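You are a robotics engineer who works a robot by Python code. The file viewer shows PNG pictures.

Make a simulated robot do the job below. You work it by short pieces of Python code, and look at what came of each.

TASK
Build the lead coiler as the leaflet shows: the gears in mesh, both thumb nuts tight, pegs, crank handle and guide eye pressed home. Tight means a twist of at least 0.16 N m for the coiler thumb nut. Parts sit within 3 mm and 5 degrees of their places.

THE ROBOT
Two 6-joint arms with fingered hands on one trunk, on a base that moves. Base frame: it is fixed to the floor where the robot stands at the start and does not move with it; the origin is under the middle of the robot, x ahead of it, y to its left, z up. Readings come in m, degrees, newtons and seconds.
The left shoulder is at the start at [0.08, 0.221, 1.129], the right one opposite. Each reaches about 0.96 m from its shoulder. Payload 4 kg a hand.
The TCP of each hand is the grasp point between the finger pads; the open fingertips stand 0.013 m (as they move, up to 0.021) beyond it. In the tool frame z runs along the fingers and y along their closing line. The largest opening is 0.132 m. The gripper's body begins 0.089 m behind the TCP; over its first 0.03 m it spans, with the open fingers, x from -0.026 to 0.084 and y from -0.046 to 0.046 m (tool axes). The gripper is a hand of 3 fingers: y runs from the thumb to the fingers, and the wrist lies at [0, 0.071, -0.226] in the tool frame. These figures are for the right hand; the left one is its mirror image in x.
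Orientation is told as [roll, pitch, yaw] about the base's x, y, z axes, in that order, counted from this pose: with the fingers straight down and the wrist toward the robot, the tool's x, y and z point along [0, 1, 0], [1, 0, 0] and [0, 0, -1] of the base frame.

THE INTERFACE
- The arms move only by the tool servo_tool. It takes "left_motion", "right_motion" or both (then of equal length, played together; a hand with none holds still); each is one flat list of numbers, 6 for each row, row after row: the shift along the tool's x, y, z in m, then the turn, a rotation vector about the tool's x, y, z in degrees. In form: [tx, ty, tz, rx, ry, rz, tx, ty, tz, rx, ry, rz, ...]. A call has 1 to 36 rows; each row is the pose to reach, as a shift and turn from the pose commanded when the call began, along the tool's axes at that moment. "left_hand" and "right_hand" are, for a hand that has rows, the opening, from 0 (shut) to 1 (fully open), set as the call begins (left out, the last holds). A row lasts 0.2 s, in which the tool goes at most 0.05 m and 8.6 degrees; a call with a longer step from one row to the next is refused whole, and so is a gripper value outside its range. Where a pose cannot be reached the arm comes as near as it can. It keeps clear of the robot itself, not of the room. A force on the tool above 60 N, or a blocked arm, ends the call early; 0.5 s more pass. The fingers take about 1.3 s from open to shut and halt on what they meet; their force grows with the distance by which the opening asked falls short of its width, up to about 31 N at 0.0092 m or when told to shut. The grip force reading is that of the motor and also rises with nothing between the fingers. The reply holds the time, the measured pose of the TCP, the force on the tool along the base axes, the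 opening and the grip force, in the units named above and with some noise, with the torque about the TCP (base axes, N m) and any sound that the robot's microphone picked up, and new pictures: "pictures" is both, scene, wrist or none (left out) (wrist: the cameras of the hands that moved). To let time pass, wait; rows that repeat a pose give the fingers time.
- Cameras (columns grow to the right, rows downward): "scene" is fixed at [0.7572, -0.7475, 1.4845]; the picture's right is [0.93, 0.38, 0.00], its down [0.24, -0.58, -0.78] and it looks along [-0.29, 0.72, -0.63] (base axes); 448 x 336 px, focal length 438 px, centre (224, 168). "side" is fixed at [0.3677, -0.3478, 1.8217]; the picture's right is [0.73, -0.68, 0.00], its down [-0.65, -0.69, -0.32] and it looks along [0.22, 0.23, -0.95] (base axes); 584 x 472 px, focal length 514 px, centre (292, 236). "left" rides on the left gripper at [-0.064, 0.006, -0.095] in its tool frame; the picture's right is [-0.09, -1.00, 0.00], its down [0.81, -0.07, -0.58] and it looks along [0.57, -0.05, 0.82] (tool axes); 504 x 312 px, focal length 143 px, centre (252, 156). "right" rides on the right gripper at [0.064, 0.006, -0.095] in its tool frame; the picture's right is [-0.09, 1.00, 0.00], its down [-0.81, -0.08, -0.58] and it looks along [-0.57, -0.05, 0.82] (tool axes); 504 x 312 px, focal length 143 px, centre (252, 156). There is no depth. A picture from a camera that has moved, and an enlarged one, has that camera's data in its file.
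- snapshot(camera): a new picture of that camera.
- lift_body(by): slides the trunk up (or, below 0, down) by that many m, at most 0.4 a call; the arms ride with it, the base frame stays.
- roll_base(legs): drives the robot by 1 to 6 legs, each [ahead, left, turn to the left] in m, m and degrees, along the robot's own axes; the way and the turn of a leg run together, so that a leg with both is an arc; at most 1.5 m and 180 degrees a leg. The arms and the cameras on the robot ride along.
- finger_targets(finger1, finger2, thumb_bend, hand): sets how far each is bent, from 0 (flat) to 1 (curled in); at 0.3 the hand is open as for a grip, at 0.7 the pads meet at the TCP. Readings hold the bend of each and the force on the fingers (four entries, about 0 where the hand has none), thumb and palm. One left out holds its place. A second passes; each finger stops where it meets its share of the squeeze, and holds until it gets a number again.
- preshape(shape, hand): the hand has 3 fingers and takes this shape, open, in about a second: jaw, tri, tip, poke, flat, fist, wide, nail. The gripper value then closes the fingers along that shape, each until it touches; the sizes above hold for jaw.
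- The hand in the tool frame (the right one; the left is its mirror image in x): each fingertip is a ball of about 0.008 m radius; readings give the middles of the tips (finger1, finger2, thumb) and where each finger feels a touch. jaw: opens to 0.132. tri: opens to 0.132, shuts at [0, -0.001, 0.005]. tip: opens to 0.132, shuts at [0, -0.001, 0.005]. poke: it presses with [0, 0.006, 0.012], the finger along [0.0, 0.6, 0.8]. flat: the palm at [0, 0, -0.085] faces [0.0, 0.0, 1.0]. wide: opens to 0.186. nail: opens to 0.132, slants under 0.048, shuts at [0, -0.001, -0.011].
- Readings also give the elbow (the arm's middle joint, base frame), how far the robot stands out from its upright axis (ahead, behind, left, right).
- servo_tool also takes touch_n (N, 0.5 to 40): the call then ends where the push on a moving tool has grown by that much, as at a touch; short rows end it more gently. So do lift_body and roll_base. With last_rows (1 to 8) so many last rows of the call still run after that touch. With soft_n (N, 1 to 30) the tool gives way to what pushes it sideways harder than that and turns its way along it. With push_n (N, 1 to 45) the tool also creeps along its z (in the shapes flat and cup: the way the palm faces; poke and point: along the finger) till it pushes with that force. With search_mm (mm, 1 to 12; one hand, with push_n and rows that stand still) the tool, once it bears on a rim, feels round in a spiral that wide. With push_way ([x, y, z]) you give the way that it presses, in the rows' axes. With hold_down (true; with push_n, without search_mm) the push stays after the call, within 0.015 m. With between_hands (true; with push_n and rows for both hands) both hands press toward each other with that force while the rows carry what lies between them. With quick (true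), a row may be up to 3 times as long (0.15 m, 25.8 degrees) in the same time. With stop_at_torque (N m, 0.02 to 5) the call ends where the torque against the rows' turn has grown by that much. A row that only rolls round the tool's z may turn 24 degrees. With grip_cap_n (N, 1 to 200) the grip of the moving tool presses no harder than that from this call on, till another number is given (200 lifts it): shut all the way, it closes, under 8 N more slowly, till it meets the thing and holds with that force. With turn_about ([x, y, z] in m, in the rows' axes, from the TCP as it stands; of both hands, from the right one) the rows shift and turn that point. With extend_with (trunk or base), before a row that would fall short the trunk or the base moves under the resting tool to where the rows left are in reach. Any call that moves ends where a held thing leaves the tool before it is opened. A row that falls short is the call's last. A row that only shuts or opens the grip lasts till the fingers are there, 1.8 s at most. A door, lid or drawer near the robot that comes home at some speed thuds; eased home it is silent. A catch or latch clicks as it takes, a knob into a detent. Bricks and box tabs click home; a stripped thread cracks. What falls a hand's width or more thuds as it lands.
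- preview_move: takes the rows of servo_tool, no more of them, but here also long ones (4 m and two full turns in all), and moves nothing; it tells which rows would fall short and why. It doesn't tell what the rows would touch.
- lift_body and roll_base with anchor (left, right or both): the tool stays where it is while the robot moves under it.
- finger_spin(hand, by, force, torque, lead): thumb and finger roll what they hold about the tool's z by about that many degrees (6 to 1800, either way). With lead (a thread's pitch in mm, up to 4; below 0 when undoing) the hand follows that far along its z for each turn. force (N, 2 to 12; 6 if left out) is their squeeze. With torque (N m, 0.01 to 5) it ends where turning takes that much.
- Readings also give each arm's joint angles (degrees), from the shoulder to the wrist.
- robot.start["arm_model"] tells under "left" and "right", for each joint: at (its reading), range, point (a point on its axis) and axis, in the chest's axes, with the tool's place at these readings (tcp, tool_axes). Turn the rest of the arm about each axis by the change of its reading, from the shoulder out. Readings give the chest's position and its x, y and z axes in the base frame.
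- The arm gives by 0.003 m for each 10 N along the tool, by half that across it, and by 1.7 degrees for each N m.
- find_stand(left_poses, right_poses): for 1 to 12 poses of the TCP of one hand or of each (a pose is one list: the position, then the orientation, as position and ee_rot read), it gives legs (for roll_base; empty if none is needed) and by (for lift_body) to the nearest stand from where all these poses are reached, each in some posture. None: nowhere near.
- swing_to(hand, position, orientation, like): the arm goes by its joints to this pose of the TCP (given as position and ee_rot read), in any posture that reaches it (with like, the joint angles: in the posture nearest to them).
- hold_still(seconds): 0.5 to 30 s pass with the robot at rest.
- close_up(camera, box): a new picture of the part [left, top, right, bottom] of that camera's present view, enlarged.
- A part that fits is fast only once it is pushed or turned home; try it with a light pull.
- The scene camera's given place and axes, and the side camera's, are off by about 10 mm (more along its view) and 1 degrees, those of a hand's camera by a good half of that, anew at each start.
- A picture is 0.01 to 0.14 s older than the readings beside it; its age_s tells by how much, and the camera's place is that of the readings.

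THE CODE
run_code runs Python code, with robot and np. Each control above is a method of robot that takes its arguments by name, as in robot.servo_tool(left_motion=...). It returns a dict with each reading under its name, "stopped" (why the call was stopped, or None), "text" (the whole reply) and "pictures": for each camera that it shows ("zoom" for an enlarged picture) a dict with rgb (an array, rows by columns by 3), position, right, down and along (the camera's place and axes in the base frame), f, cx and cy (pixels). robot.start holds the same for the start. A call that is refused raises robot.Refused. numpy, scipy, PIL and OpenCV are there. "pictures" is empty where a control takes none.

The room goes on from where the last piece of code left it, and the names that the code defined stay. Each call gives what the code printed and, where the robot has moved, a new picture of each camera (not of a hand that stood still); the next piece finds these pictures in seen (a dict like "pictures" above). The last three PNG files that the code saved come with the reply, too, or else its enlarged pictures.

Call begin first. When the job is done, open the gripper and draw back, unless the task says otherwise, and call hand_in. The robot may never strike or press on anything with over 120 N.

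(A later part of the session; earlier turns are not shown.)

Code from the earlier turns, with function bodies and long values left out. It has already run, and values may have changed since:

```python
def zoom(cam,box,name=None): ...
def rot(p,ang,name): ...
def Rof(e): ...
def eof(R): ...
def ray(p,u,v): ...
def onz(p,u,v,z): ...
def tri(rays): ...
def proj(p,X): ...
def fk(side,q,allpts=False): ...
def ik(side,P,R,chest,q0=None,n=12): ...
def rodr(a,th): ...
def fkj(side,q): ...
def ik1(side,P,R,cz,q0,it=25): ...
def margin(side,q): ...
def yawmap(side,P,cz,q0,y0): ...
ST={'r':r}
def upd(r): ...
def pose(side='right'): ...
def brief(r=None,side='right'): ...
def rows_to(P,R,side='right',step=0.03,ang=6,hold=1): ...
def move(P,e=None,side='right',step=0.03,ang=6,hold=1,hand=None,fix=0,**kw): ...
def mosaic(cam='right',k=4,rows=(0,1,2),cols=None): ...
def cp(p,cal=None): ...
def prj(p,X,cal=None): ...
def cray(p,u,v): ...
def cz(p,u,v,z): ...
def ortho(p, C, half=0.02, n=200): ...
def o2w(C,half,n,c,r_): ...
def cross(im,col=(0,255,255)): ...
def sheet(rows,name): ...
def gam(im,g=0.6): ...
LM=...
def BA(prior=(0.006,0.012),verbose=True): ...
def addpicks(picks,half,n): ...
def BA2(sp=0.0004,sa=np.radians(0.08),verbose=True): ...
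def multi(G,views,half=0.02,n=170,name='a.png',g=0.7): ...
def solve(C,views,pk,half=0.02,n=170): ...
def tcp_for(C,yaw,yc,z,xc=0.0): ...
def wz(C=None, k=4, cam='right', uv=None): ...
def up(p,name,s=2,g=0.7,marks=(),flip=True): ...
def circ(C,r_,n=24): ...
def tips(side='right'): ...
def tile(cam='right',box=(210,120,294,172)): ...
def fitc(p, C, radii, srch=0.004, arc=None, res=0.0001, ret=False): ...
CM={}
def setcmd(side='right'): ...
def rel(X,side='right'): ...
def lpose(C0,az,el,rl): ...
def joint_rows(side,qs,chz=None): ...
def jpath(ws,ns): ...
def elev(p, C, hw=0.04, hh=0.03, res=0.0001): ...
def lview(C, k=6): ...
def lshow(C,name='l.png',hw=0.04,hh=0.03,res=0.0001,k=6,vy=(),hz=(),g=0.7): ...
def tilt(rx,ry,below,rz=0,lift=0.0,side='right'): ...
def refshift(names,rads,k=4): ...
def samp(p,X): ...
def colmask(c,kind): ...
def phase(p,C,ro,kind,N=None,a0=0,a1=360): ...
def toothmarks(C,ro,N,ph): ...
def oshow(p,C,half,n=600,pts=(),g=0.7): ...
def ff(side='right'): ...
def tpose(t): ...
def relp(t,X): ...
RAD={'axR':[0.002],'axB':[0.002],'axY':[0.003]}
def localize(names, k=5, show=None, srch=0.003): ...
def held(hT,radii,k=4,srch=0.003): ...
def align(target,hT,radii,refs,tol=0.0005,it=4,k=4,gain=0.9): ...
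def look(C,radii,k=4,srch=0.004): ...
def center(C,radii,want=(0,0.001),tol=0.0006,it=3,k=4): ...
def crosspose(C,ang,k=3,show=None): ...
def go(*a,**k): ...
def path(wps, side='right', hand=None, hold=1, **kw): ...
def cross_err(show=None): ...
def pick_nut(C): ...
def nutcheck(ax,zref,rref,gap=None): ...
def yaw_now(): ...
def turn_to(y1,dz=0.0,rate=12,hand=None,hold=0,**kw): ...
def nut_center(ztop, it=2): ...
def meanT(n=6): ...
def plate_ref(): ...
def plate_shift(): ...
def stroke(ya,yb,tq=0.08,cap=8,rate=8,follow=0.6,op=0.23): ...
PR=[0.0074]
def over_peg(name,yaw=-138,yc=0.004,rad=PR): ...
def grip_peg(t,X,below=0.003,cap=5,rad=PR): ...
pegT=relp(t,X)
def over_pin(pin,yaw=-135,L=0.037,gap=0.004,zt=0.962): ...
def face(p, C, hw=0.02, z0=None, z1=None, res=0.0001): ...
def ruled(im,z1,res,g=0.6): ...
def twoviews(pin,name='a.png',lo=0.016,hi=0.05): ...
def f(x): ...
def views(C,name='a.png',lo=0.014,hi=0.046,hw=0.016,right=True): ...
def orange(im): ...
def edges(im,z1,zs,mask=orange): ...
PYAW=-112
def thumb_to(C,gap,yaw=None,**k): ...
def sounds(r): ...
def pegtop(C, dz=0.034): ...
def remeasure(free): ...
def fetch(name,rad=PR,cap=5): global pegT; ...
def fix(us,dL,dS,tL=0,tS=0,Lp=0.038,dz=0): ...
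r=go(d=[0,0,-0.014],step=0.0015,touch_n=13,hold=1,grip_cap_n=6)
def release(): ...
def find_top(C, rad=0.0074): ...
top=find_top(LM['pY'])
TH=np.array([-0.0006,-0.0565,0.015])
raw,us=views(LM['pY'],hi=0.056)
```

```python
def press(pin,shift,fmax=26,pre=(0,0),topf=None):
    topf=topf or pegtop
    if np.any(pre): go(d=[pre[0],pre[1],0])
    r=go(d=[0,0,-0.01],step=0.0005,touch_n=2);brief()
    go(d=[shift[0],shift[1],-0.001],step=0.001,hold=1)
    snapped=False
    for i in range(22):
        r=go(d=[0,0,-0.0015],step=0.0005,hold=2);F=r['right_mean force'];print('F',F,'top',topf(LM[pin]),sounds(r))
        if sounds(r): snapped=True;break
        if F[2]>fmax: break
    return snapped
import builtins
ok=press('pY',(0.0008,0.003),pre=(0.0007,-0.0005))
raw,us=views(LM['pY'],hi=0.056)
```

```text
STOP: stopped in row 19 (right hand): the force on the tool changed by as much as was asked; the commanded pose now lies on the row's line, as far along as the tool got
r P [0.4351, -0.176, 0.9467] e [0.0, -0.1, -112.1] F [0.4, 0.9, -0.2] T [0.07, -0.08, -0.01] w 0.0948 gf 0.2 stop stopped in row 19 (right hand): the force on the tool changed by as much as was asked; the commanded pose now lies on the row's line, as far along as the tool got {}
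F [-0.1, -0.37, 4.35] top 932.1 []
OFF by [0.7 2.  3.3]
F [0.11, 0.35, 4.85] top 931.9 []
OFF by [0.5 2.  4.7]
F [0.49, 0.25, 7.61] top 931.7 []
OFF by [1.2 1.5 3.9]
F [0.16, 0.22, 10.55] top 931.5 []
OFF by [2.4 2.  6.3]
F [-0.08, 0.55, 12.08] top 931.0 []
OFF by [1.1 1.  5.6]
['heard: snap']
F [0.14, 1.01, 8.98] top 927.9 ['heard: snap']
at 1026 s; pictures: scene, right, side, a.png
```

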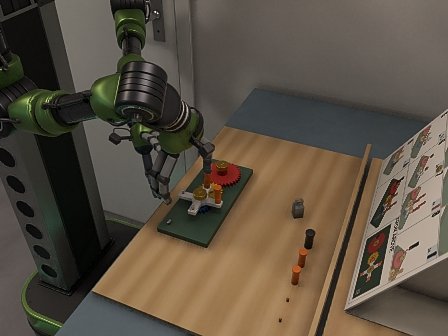

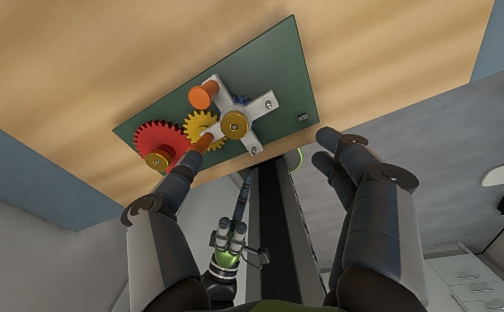

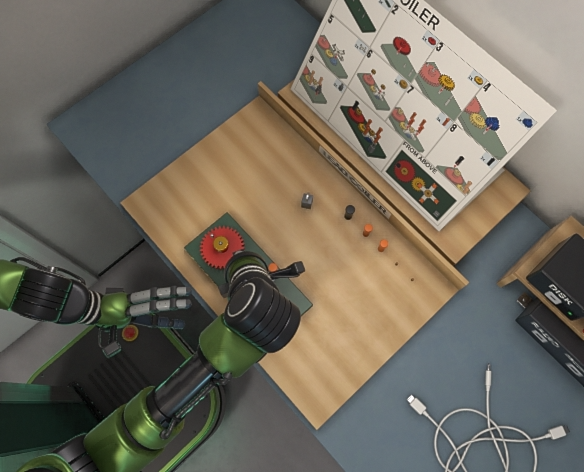

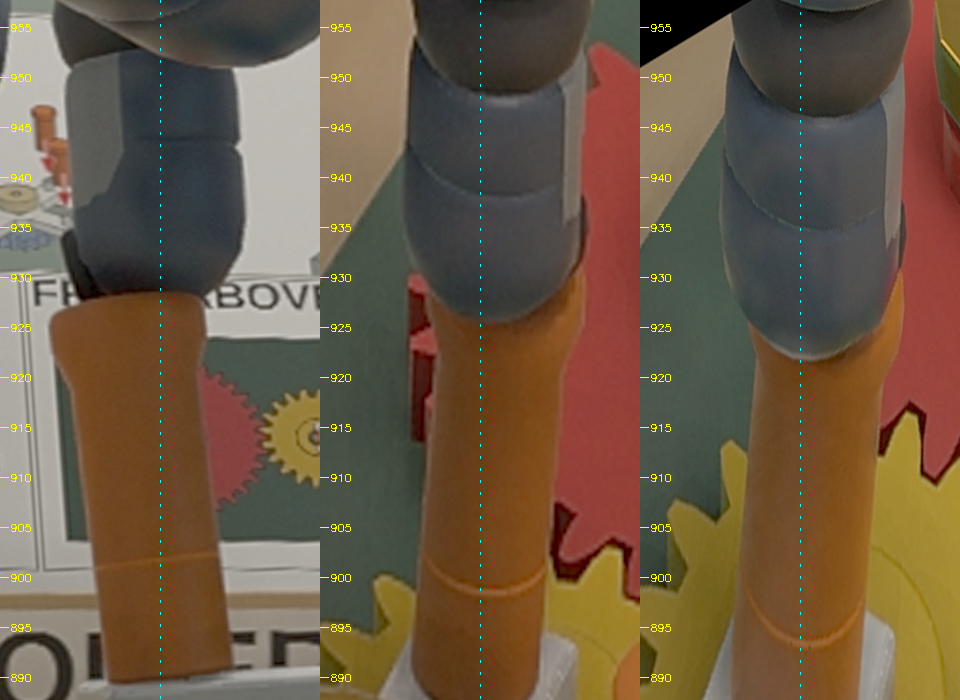

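```python
r=go(d=[0,0,0.012],step=0.003,hold=1);setcmd();CM['right']=(CM['right'][0],Rof([0,0,PYAW]))
print(pose())
print(pegtop(LM['pY']))
print(LM)
```

```text
(array([ 0.4367, -0.1718,  0.9489]), array([[ 0.9272, -0.3746,  0.001 ],
       [-0.3746, -0.9272, -0.0023],
       [ 0.0017,  0.0017, -1.    ]]))
929.6
{'nut1': array([ 0.435 , -0.3083,  0.8649]), 'nut2': array([ 0.4496, -0.3707,  0.8651]), 'yel': array([ 0.6092, -0.1959,  0.8665]), 'red': array([ 0.62  , -0.2734,  0.871 ]), 'cross': array([ 0.5024, -0.2373,  0.8737]), 'blue': array([0.419 , 0.0937, 0.8755]), 'axR': array([ 0.4608, -0.047 ,  0.9008]), 'axY': array([ 0.4594, -0.1121,  0.8818]), 'axB': array([ 0.4583, -0.1574,  0.9061]), 'stud': array([ 0.4211, -0.2242,  0.8725]), 'handle': array([ 0.6886, -0.1631,  0.8898]), 'peg1': array([ 0.6876, -0.2132,  0.8878]), 'peg2': array([ 0.6869, -0.255 ,  0.8879]), 'peg3': array([ 0.6863, -0.297 ,  0.8881]), 'peg4': array([ 0.6853, -0.3385,  0.8885]), 'cpin': array([ 0.5648, -0.3057,  0.8709]), 'rhub': array([ 0.4608, -0.047 ,  0.8857]), 'nutB': array([ 0.4583, -0.1574,  0.9063]), 'nutR': array([ 0.4608, -0.047 ,  0.9008]), 'pX': array([ 0.496 , -0.1565,  0.9017]), 'pY': array([ 0.4571, -0.1199,  0.9017]), 'pXm': array([ 0.4196, -0.1587,  0.9017]), 'pYm': array([ 0.4591, -0.1961,  0.9017])}
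at 1027 s; pictures: scene, right, side, 1369_zoom.png
```

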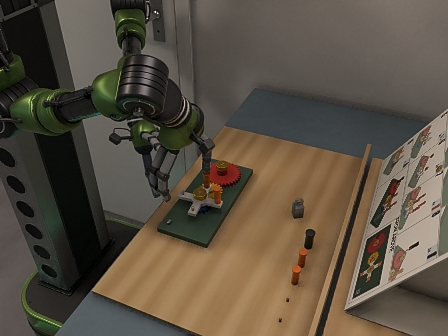

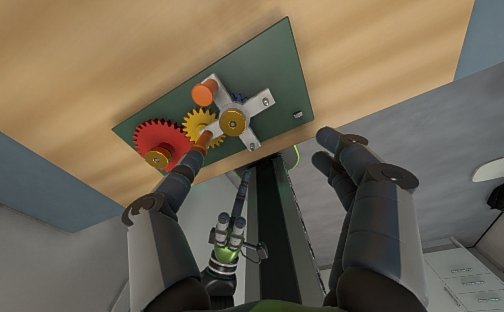

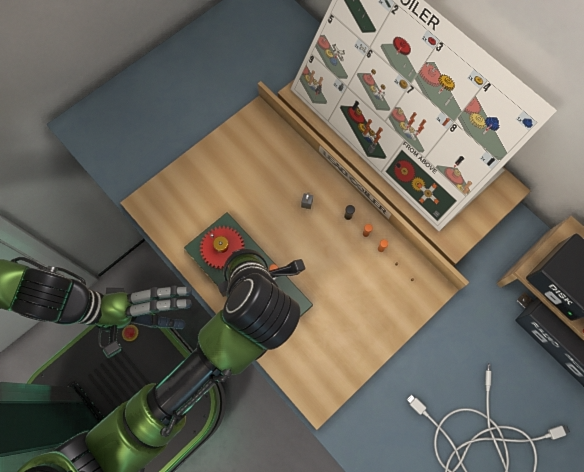

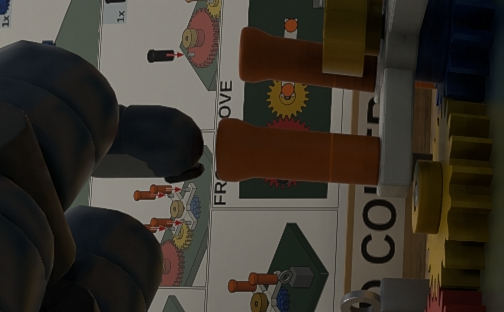

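```python
go(d=[0,0,0.02],step=0.008)
sh=remeasure(['pXm','pYm'])
print(RAD,PR,TH)
```

```text
nutB [-1.1  1.   0. ] 0.75
  nutR [-1.2  1.5  0. ] 0.72
  frame shift [-0.86  0.71  0.7 ]
pXm [ 0.3 -1.5  0. ] 0.67
  angle -175.9 r 0.0385
pYm [0.9 0.1 0. ] 0.63
  angle -87.5 r 0.0386
{'axR': [0.002], 'axB': [0.002], 'axY': [0.0042, 0.0098], 'rhub': [0.0119], 'nutB': [0.002, 0.0137], 'nutR': [0.002, 0.0137], 'pX': [0.0019], 'pY': [0.0019], 'pXm': [0.0019], 'pYm': [0.0019]} [0.0074] [-0.0006 -0.0565  0.015 ]
at 1030 s; pictures: scene, right, side, 1376_zoom.png, 1378_zoom.png, 1380_zoom.png
```

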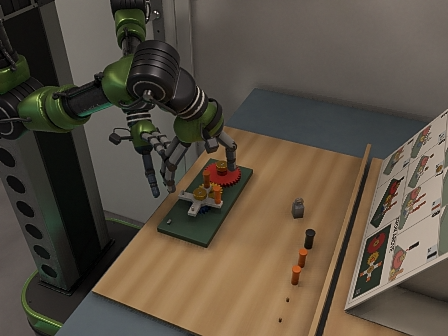

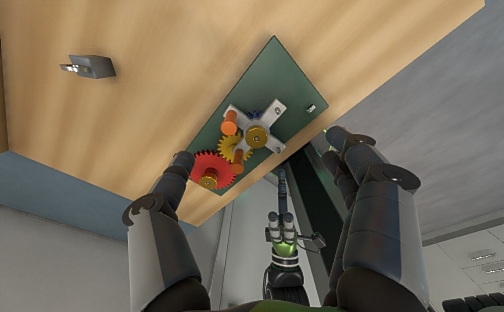

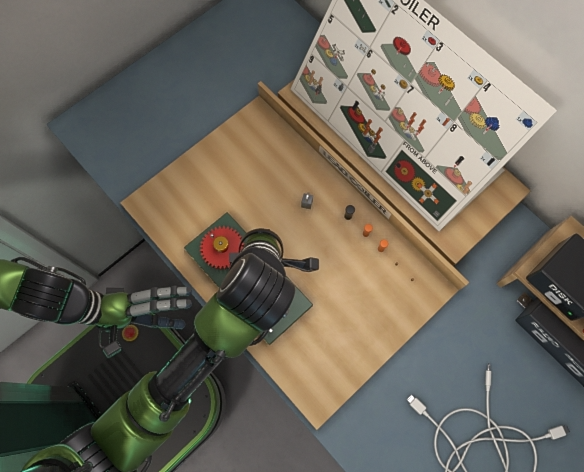

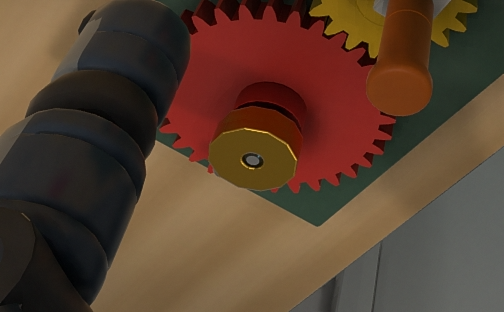

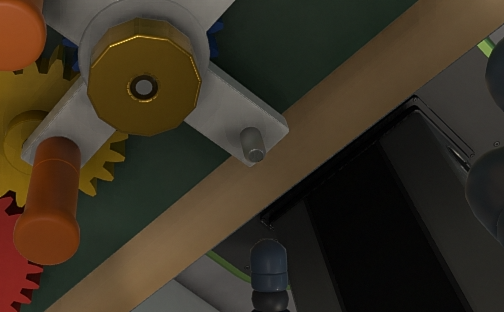

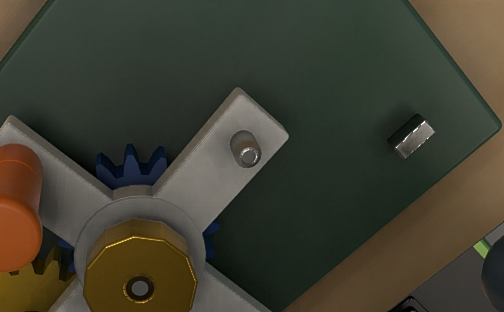

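```python
go(d=[0,0,0.982-CM['right'][0][2]],step=0.01)
fetch('peg2')
print(pegT)
over_pin('pYm',yaw=-135,L=0.038,gap=0.003,zt=0.982)
raw,us=views(LM['pYm'])
```

```text
seen [ 0.6873 -0.2554  0.8879] in tool [-0.45  2.87 20.38] 0.5
seen [ 0.6865 -0.2546  0.8879] in tool [-0.38  3.87 21.18] 0.5
seen [ 0.6881 -0.2556  0.8879] in tool [ 1.39  4.31 -4.53] 0.54
r P [0.6906, -0.2522, 0.8866] e [0.0, -0.2, -137.9] F [-0.25, -0.03, 0.08] T [0.0, -0.01, 0.02] w 0.0042 gf 3.8 stop None {}
  ff [1.6, 1.8, 0.0, 0.1, 2.7, 0.0] tips [[12.3, 9.8, 5.4], [-12.3, 8.0, 4.8], [0.3, -10.4, 4.3]]
seen [ 0.6886 -0.2556  0.8879] in tool [ 1.7   3.79 -4.56] 0.64
r P [0.6908, -0.2518, 0.8898] e [0.0, -0.2, -137.9] F [-0.22, -0.07, -0.21] T [-0.02, -0.02, 0.0] w 0.0028 gf 3.2 stop None {}
  ff [2.2, 1.8, 0.0, 0.0, 3.4, 0.0] tips [[12.3, 9.8, 5.4], [-12.3, 8.0, 4.8], [0.3, -10.4, 4.3]]
held [ 0.6875 -0.2563  0.8927] in tool [ 1.85  3.93 -4.56] 0.65
r P [0.6907, -0.2523, 0.9809] e [0.1, -0.1, -137.9] F [-0.2, 0.2, 0.8] T [0.03, -0.01, 0.03] w 0.0035 gf 3.4 stop None {}
  ff [2.3, 1.3, 0.0, 0.1, 2.8, 0.0] tips [[11.2, 9.5, 4.8], [-12.3, 8.0, 4.8], [0.3, -10.4, 4.3]]
[ 0.0018  0.0039 -0.0046]
r P [0.4612, -0.1935, 0.937] e [-0.2, 0.0, -134.9] F [-0.1, -0.02, 0.06] T [0.0, 0.02, -0.03] w 0.0035 gf 3.8 stop None {}
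  ff [2.5, 1.4, 0.1, 0.0, 3.1, 0.0] tips [[11.2, 9.5, 4.8], [-12.3, 8.0, 4.8], [0.3, -10.4, 4.3]]
at 1052 s; pictures: scene, right, side, b.png, a.png
```

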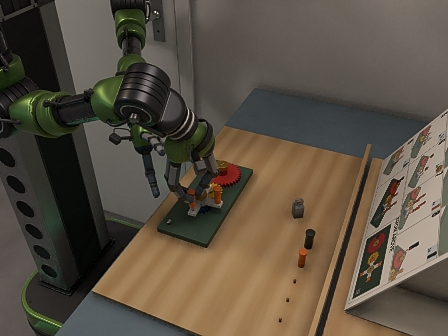

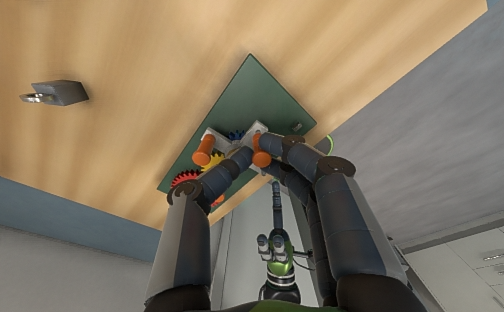

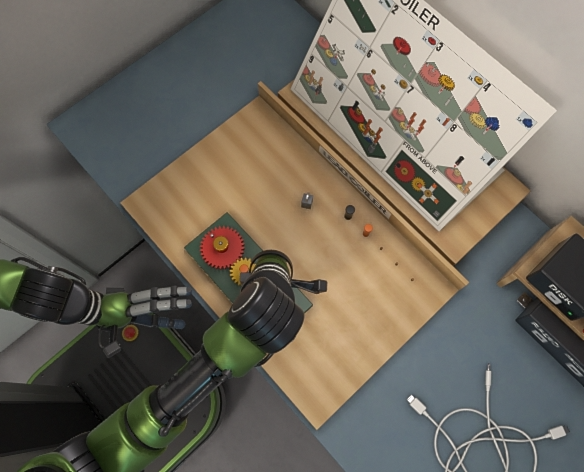

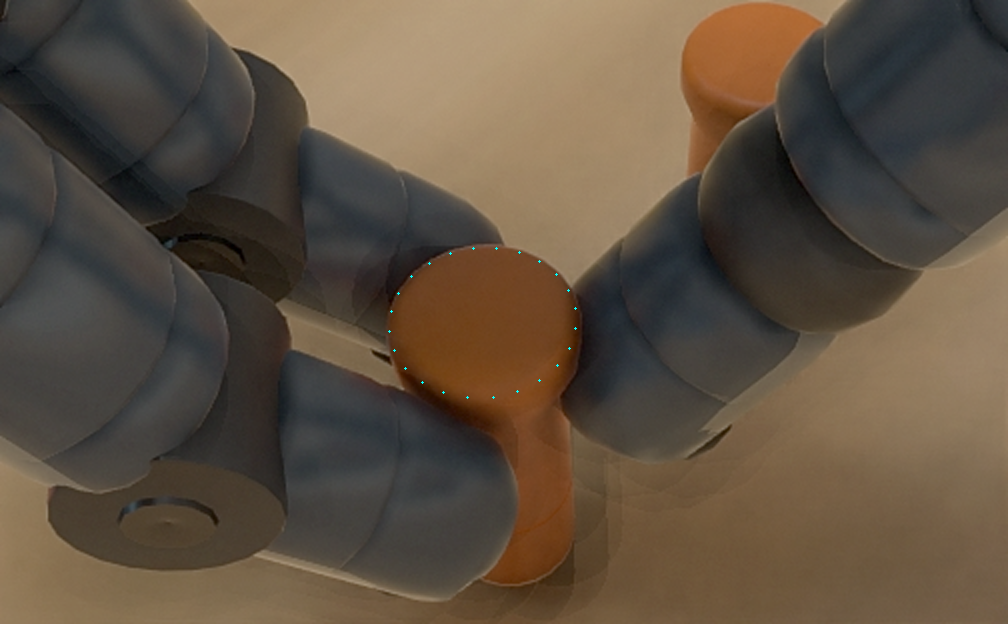

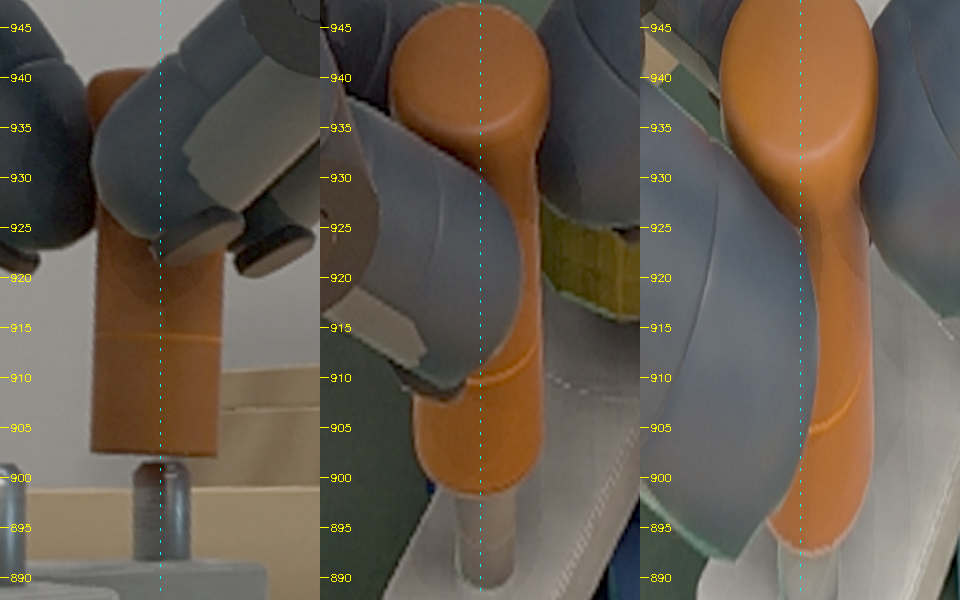

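```python
fix(us,-0.75,-0.65,1.2,0,dz=0.0005)
raw,us=views(LM['pYm'])
```

```text
offset [-1.6219  1.653 ] tilt [ 0.9823 -1.8355]
at 1053 s; pictures: scene, side, a.png
```

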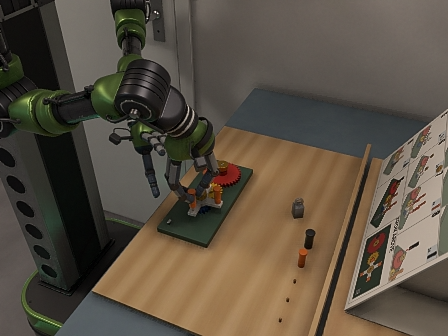

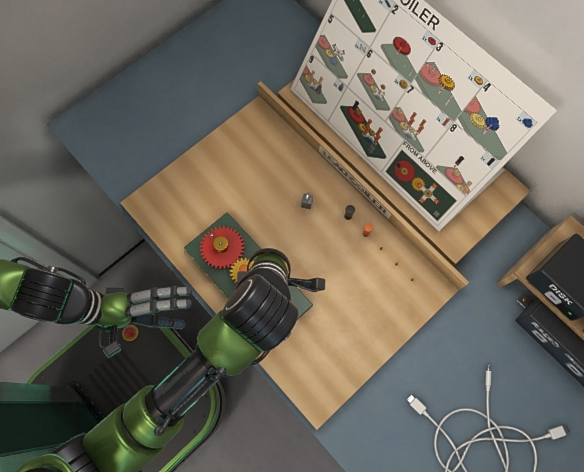

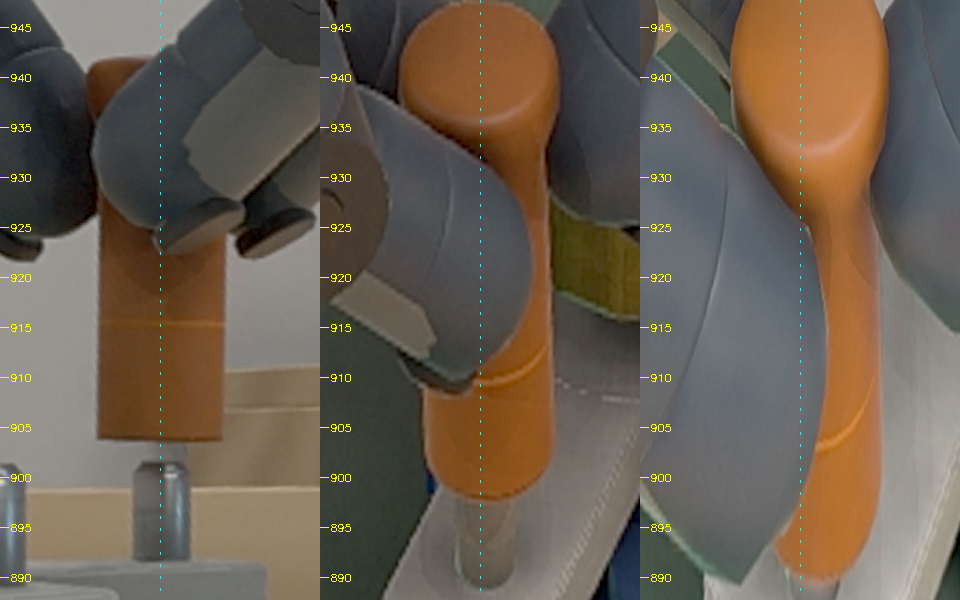

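```python
fix(us,-0.05,0.15)
r=go(d=[0,0,-0.011],step=0.0006,touch_n=2.5);brief()
raw,us=views(LM['pYm']);print(pegtop(LM['pYm']))
```

```text
offset [ 0.1917 -0.0402] tilt [ 0. -0.]
STOP: stopped in row 13 (right hand): the force on the tool changed by as much as was asked; the commanded pose now lies on the row's line, as far along as the tool got
r P [0.4619, -0.1937, 0.9335] e [2.0, -0.4, -135.0] F [0.5, -0.5, 0.4] T [0.02, 0.06, -0.02] w 0.0043 gf 5.1 stop stopped in row 13 (right hand): the force on the tool changed by as much as was asked; the commanded pose now lies on the row's line, as far along as the tool got {}
916.9
at 1057 s; pictures: scene, right, side, a.png
```

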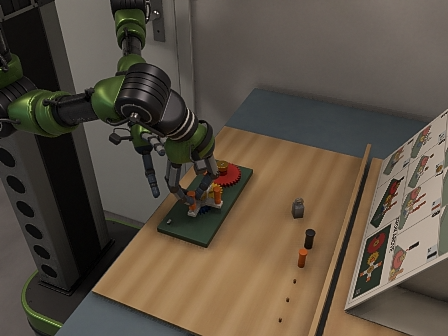

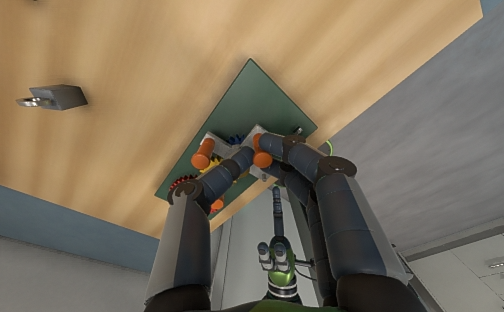

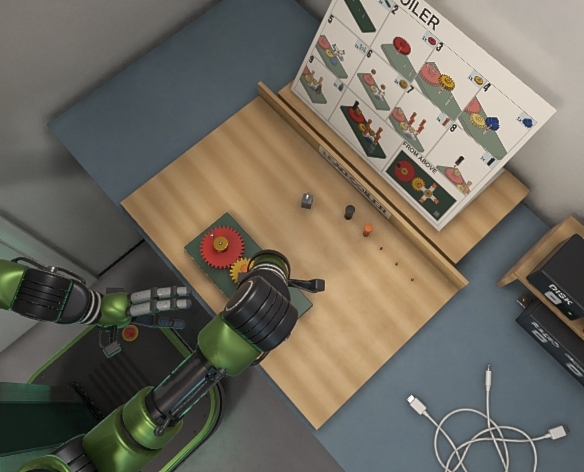

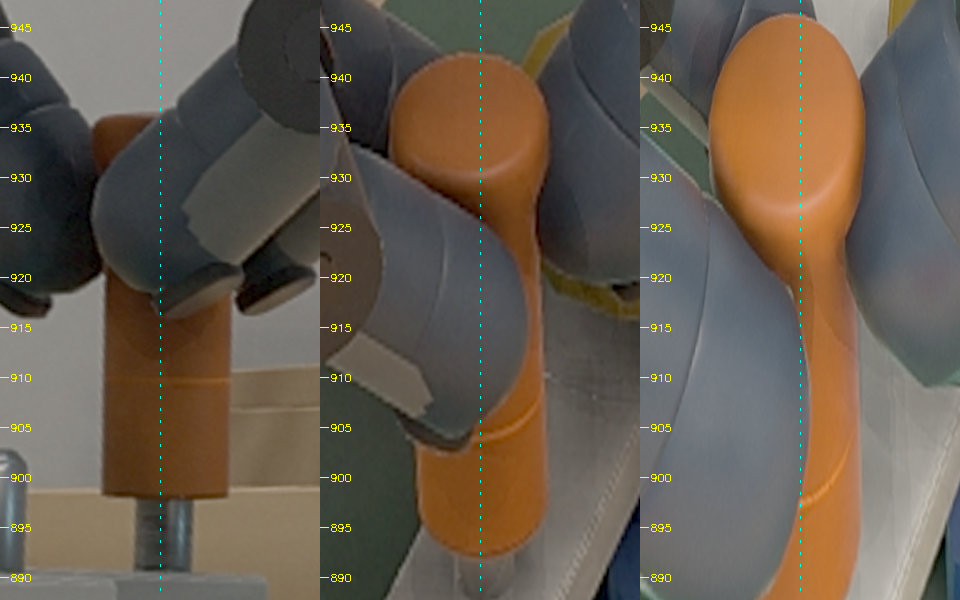

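```python
for i in range(3):
    r=go(d=[0,0,-0.0012],step=0.0006,hold=2);print(r['right_mean force'],sounds(r))
raw,us=views(LM['pYm'],'b.png')
release()
raw,us=views(LM['pYm']);print(pegtop(LM['pYm']))
```

```text
[-0.18, 0.32, 1.1] []
[0.05, 0.18, 2.65] []
[0.43, -0.15, 3.79] []
r P [0.4622, -0.1942, 0.9307] e [2.0, -0.4, -135.0] F [-0.2, 0.5, 0.1] T [0.03, -0.03, 0.01] w 0.003 gf 3.0 stop None {}
r P [0.4623, -0.1944, 0.9304] e [2.0, -0.4, -135.0] F [-0.05, 0.16, 0.3] T [0.01, 0.03, -0.03] w 0.0282 gf 0.0 stop None {}
935.7
at 1064 s; pictures: scene, right, side, b.png, a.png
```

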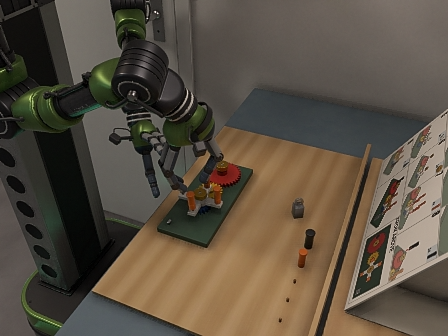

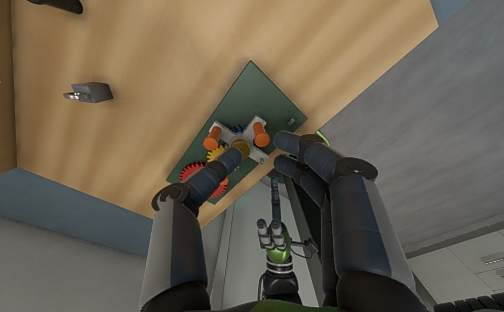

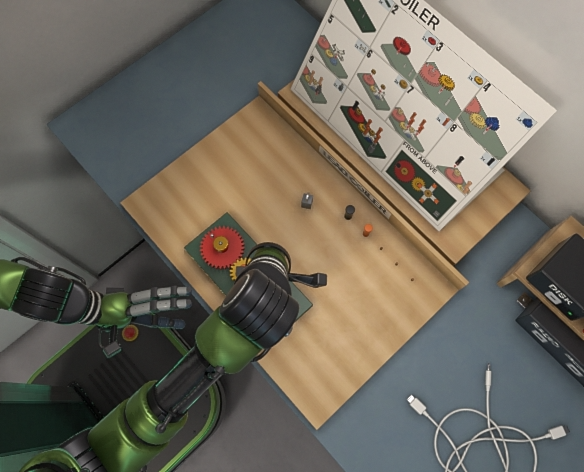

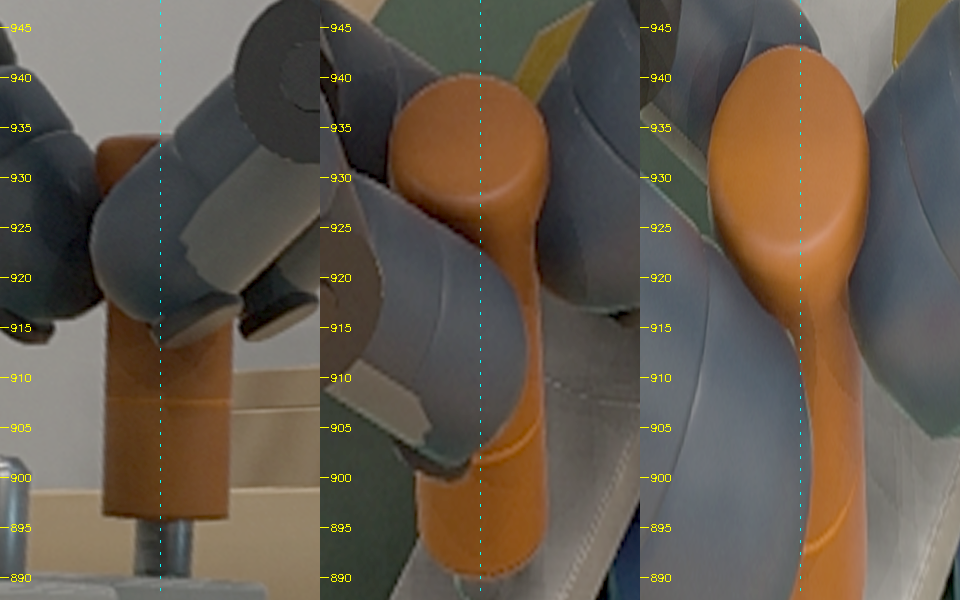

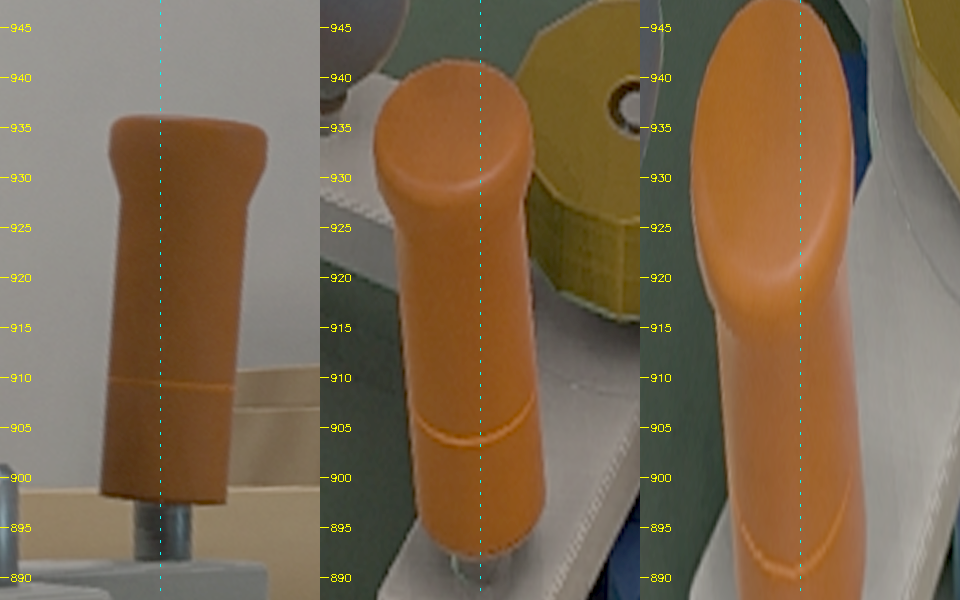

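```python
top=find_top(LM['pYm'])
thumb_to(top,0.015,step=0.015,hold=1);thumb_to(top,0.003,step=0.004,hold=3);brief()
raw,us=views(LM['pYm'],hi=0.056)
```

```text
nutB [-0.6 -0.1  0. ] 0.75
  nutR [1.8 1.4 0. ] 0.17
  frame shift [ 1.19 -0.89  1.95]
top [ 0.4564 -0.1971  0.9356] from pin [-3.6 -1.1 33.9] 0.68
r P [0.4352, -0.2478, 0.9547] e [-0.2, 0.0, -112.3] F [-0.09, -0.04, 0.25] T [-0.03, -0.02, 0.01] w 0.0954 gf 0.0 stop None {}
at 1070 s; pictures: scene, right, side, a.png
```

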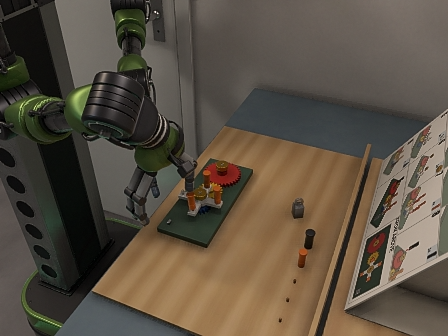

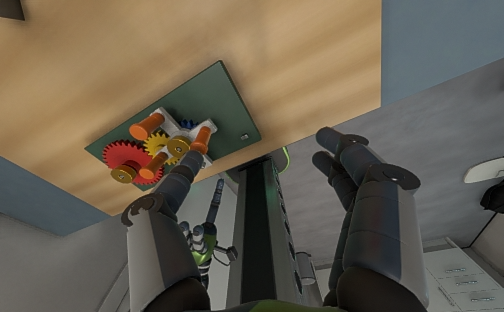

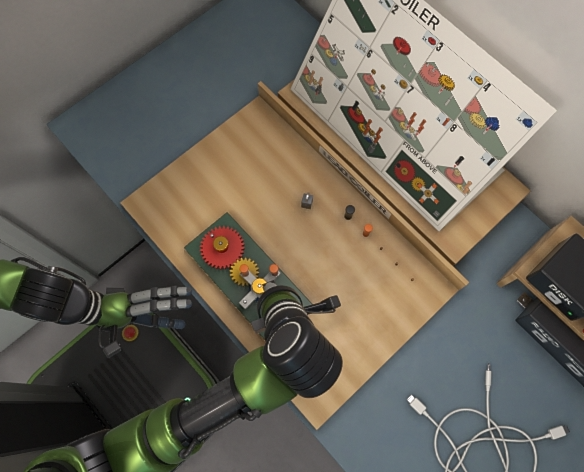

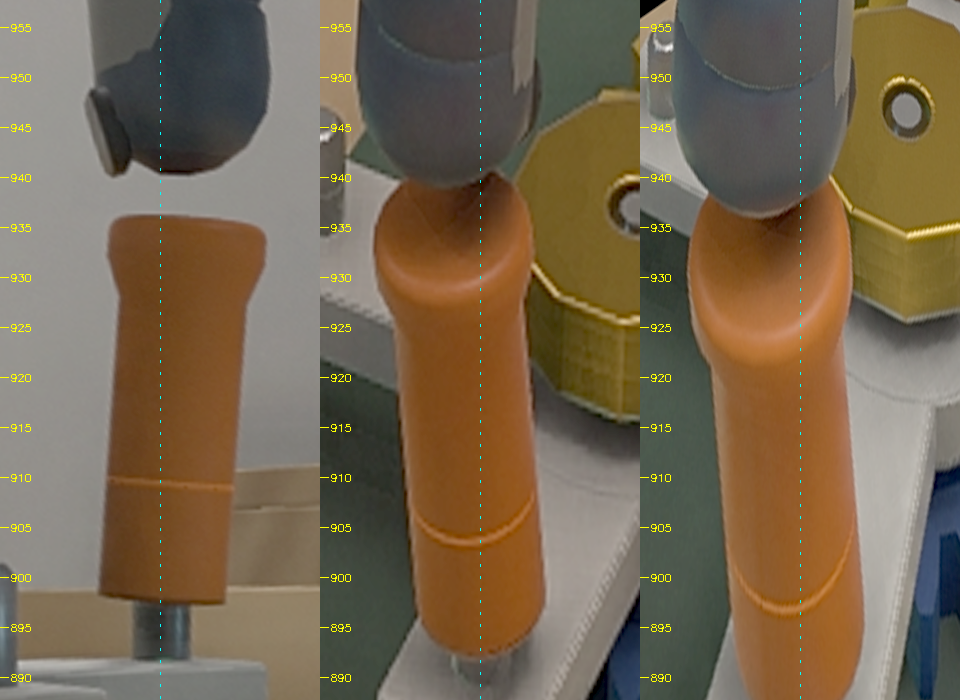

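```python
sn=press('pYm',(0.0022,0.0003),fmax=20,pre=(0.001,-0.0008))
raw,us=views(LM['pYm'],hi=0.056);print(sn)
```

```text
STOP: stopped in row 16 (right hand): the force on the tool changed by as much as was asked; the commanded pose now lies on the row's line, as far along as the tool got
r P [0.4369, -0.2484, 0.9501] e [-0.2, 0.1, -112.3] F [-0.2, 0.0, 0.1] T [0.07, 0.0, -0.03] w 0.0958 gf 0.0 stop stopped in row 16 (right hand): the force on the tool changed by as much as was asked; the commanded pose now lies on the row's line, as far along as the tool got {}
F [0.33, 0.42, 3.49] top 934.0 []
F [0.21, 0.78, 5.55] top 933.2 []
F [0.27, 0.9, 6.35] top 932.5 []
F [0.42, 0.62, 9.16] top 932.5 []
OFF by [-0.4  0.6  3.1]
F [0.14, 1.55, 9.71] top 932.2 []
['heard: snap']
F [0.39, 0.51, 7.39] top 928.5 ['heard: snap']
True
at 1083 s; pictures: scene, right, side, a.png
```

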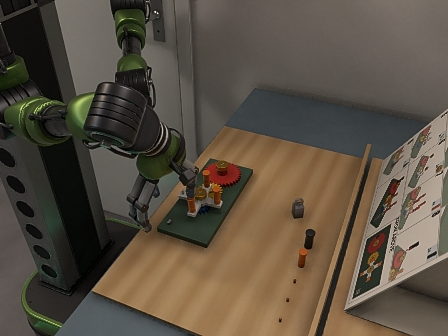

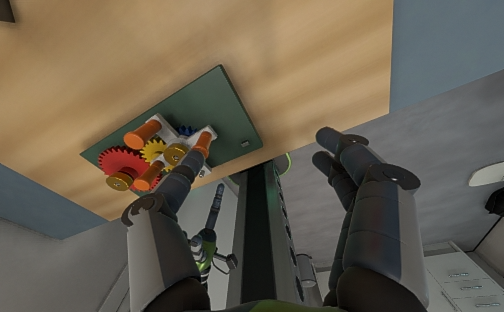

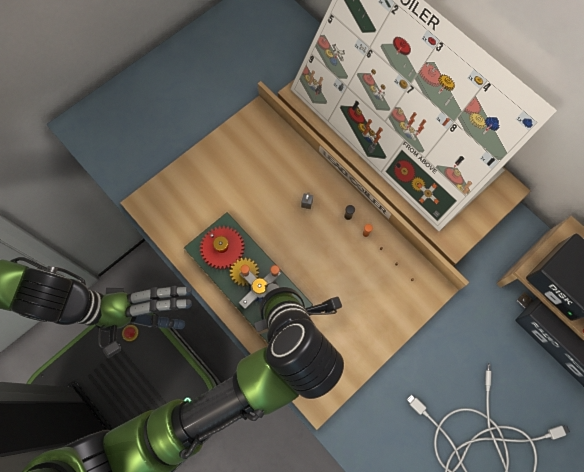

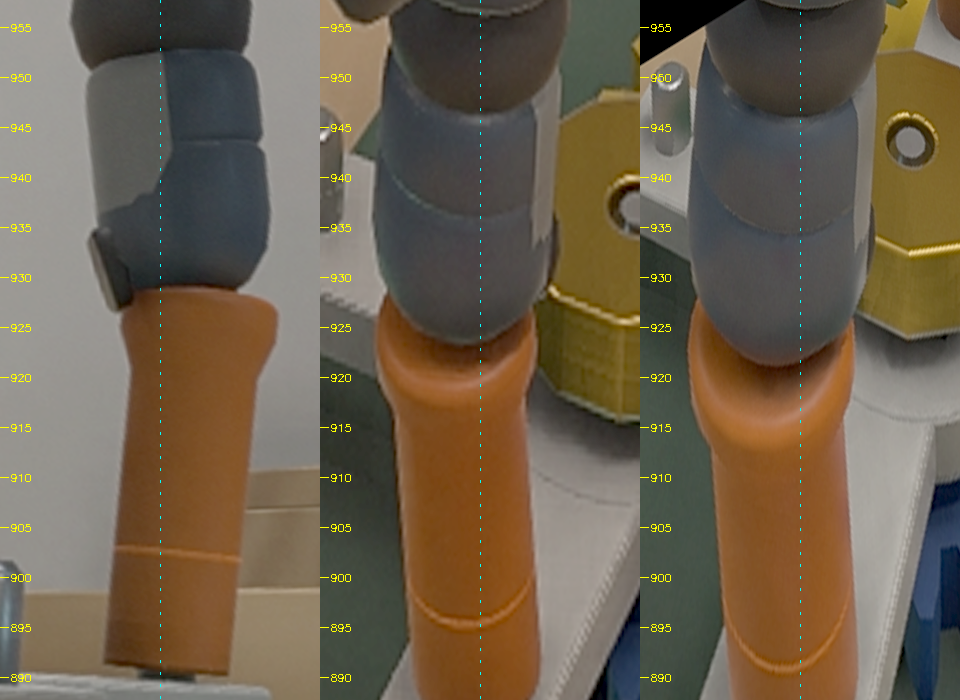

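```python
for i in range(2):
    r=go(d=[0,0,-0.001],step=0.0005,hold=2);print(r['right_mean force'],pegtop(LM['pYm']),sounds(r))
r=go(d=[0,0,0.014],step=0.003,hold=1);setcmd();CM['right']=(CM['right'][0],Rof([0,0,PYAW]))
go(d=[0,0,0.02],step=0.008)
print([pegtop(LM[n]) for n in ['pYm','pY']])
im=lshow([0.46,-0.16,0.905],hw=0.06,hh=0.035,k=4)
```

```text
[-0.26, -0.27, 7.29] 928.2 []
[-0.05, 0.2, 8.53] 927.9 []
[np.float64(929.6), np.float64(929.7)]
at 1087 s; pictures: scene, right, side, l.png
```

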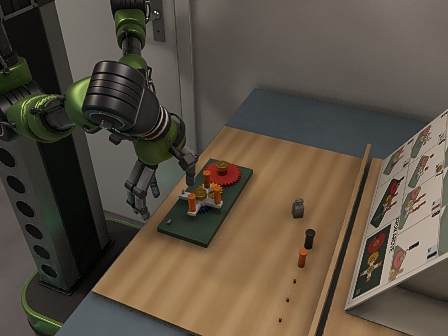

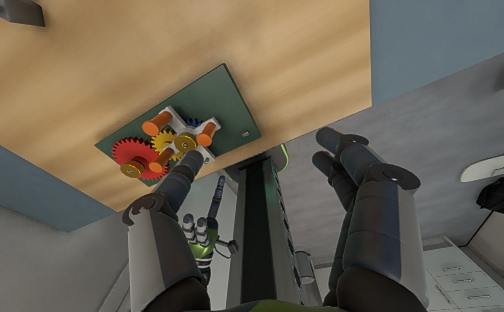

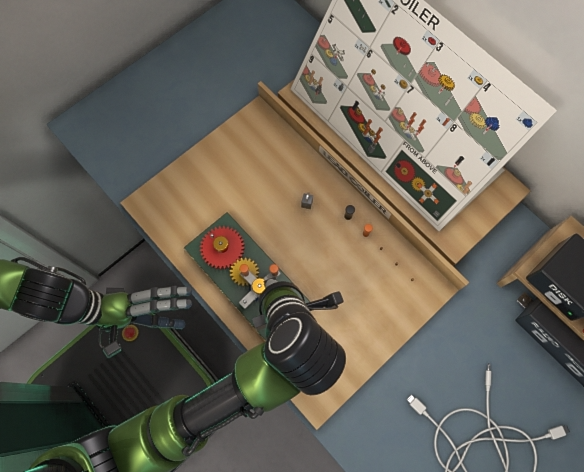

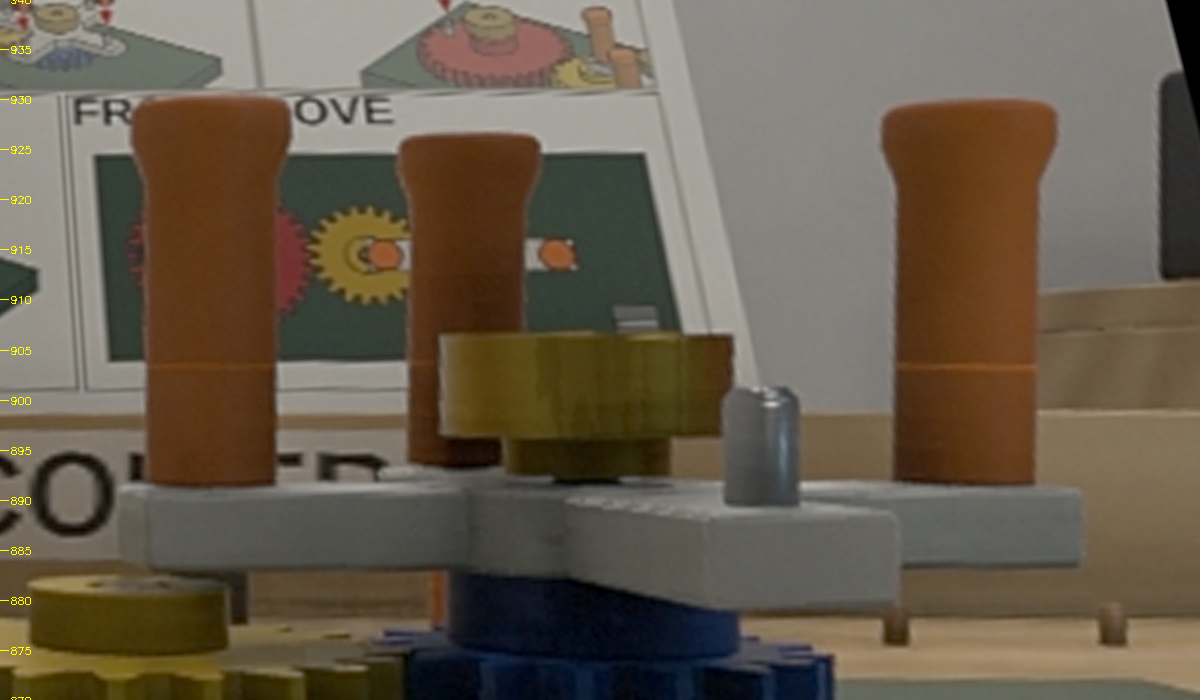

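```python
go(d=[0,0,0.98-CM['right'][0][2]],step=0.01)
sh=remeasure(['pXm'])
go(d=[0,0,0.982-CM['right'][0][2]],step=0.01)
fetch('peg1')
print(pegT)
over_pin('pXm',yaw=-135,L=0.038,gap=0.004,zt=0.982)
raw,us=views(LM['pXm'])
```

```text
nutB [-0.6  0.5  0. ] 0.75
  nutR [-0.9  1.2  0. ] 0.73
  frame shift [-0.46  0.29  0.73]
pXm [0.2 1.  0. ] 0.67
  angle -177.3 r 0.0382
seen [ 0.6882 -0.2133  0.8878] in tool [-0.08  2.14 20.75] 0.5
seen [ 0.6865 -0.2127  0.8878] in tool [ 0.86  4.4  19.43] 0.53
seen [ 0.6882 -0.2118  0.8878] in tool [-0.66  3.96 21.02] 0.49
seen [ 0.6874 -0.2129  0.8878] in tool [-0.41  4.44 -2.94] 0.49
r P [0.6909, -0.2102, 0.8851] e [0.2, -0.4, -138.2] F [-0.01, 0.11, 0.28] T [-0.02, 0.01, -0.02] w 0.0035 gf 3.9 stop None {}
  ff [1.8, 1.4, 0.1, 0.0, 3.2, 0.1] tips [[11.8, 11.3, 5.1], [-11.8, 9.0, 4.5], [0.0, -8.8, 3.3]]
seen [ 0.6869 -0.2145  0.8878] in tool [ 0.19  5.55 -3.35] 0.59
r P [0.6921, -0.2098, 0.8884] e [0.2, -0.4, -138.2] F [0.16, 0.29, -0.24] T [-0.04, -0.02, 0.03] w 0.0043 gf 3.7 stop None {}
  ff [2.3, 1.4, 0.0, 0.0, 3.4, 0.1] tips [[11.8, 11.3, 5.1], [-11.8, 9.0, 4.5], [0.0, -8.8, 3.3]]
held [ 0.6857 -0.2134  0.89  ] in tool [-0.16  5.64 -3.35] 0.6
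r P [0.6926, -0.2097, 0.9814] e [0.2, -0.3, -138.1] F [-0.5, -0.1, -0.1] T [0.0, -0.03, 0.02] w 0.0043 gf 3.8 stop None {}
  ff [2.4, 1.3, 0.0, 0.0, 3.1, 0.1] tips [[11.8, 11.3, 5.1], [-11.8, 9.0, 4.5], [0.0, -8.8, 3.3]]
[-0.0002  0.0056 -0.0033]
r P [0.4232, -0.1559, 0.9394] e [0.1, -0.4, -135.4] F [-0.04, 0.01, -0.16] T [0.02, 0.0, 0.0] w 0.0032 gf 3.9 stop None {}
  ff [2.5, 1.2, 0.0, 0.0, 2.9, 0.0] tips [[11.8, 11.3, 5.1], [-12.7, 8.2, 5.0], [0.0, -8.8, 3.3]]
at 1112 s; pictures: scene, right, side, b.png, a.png
```

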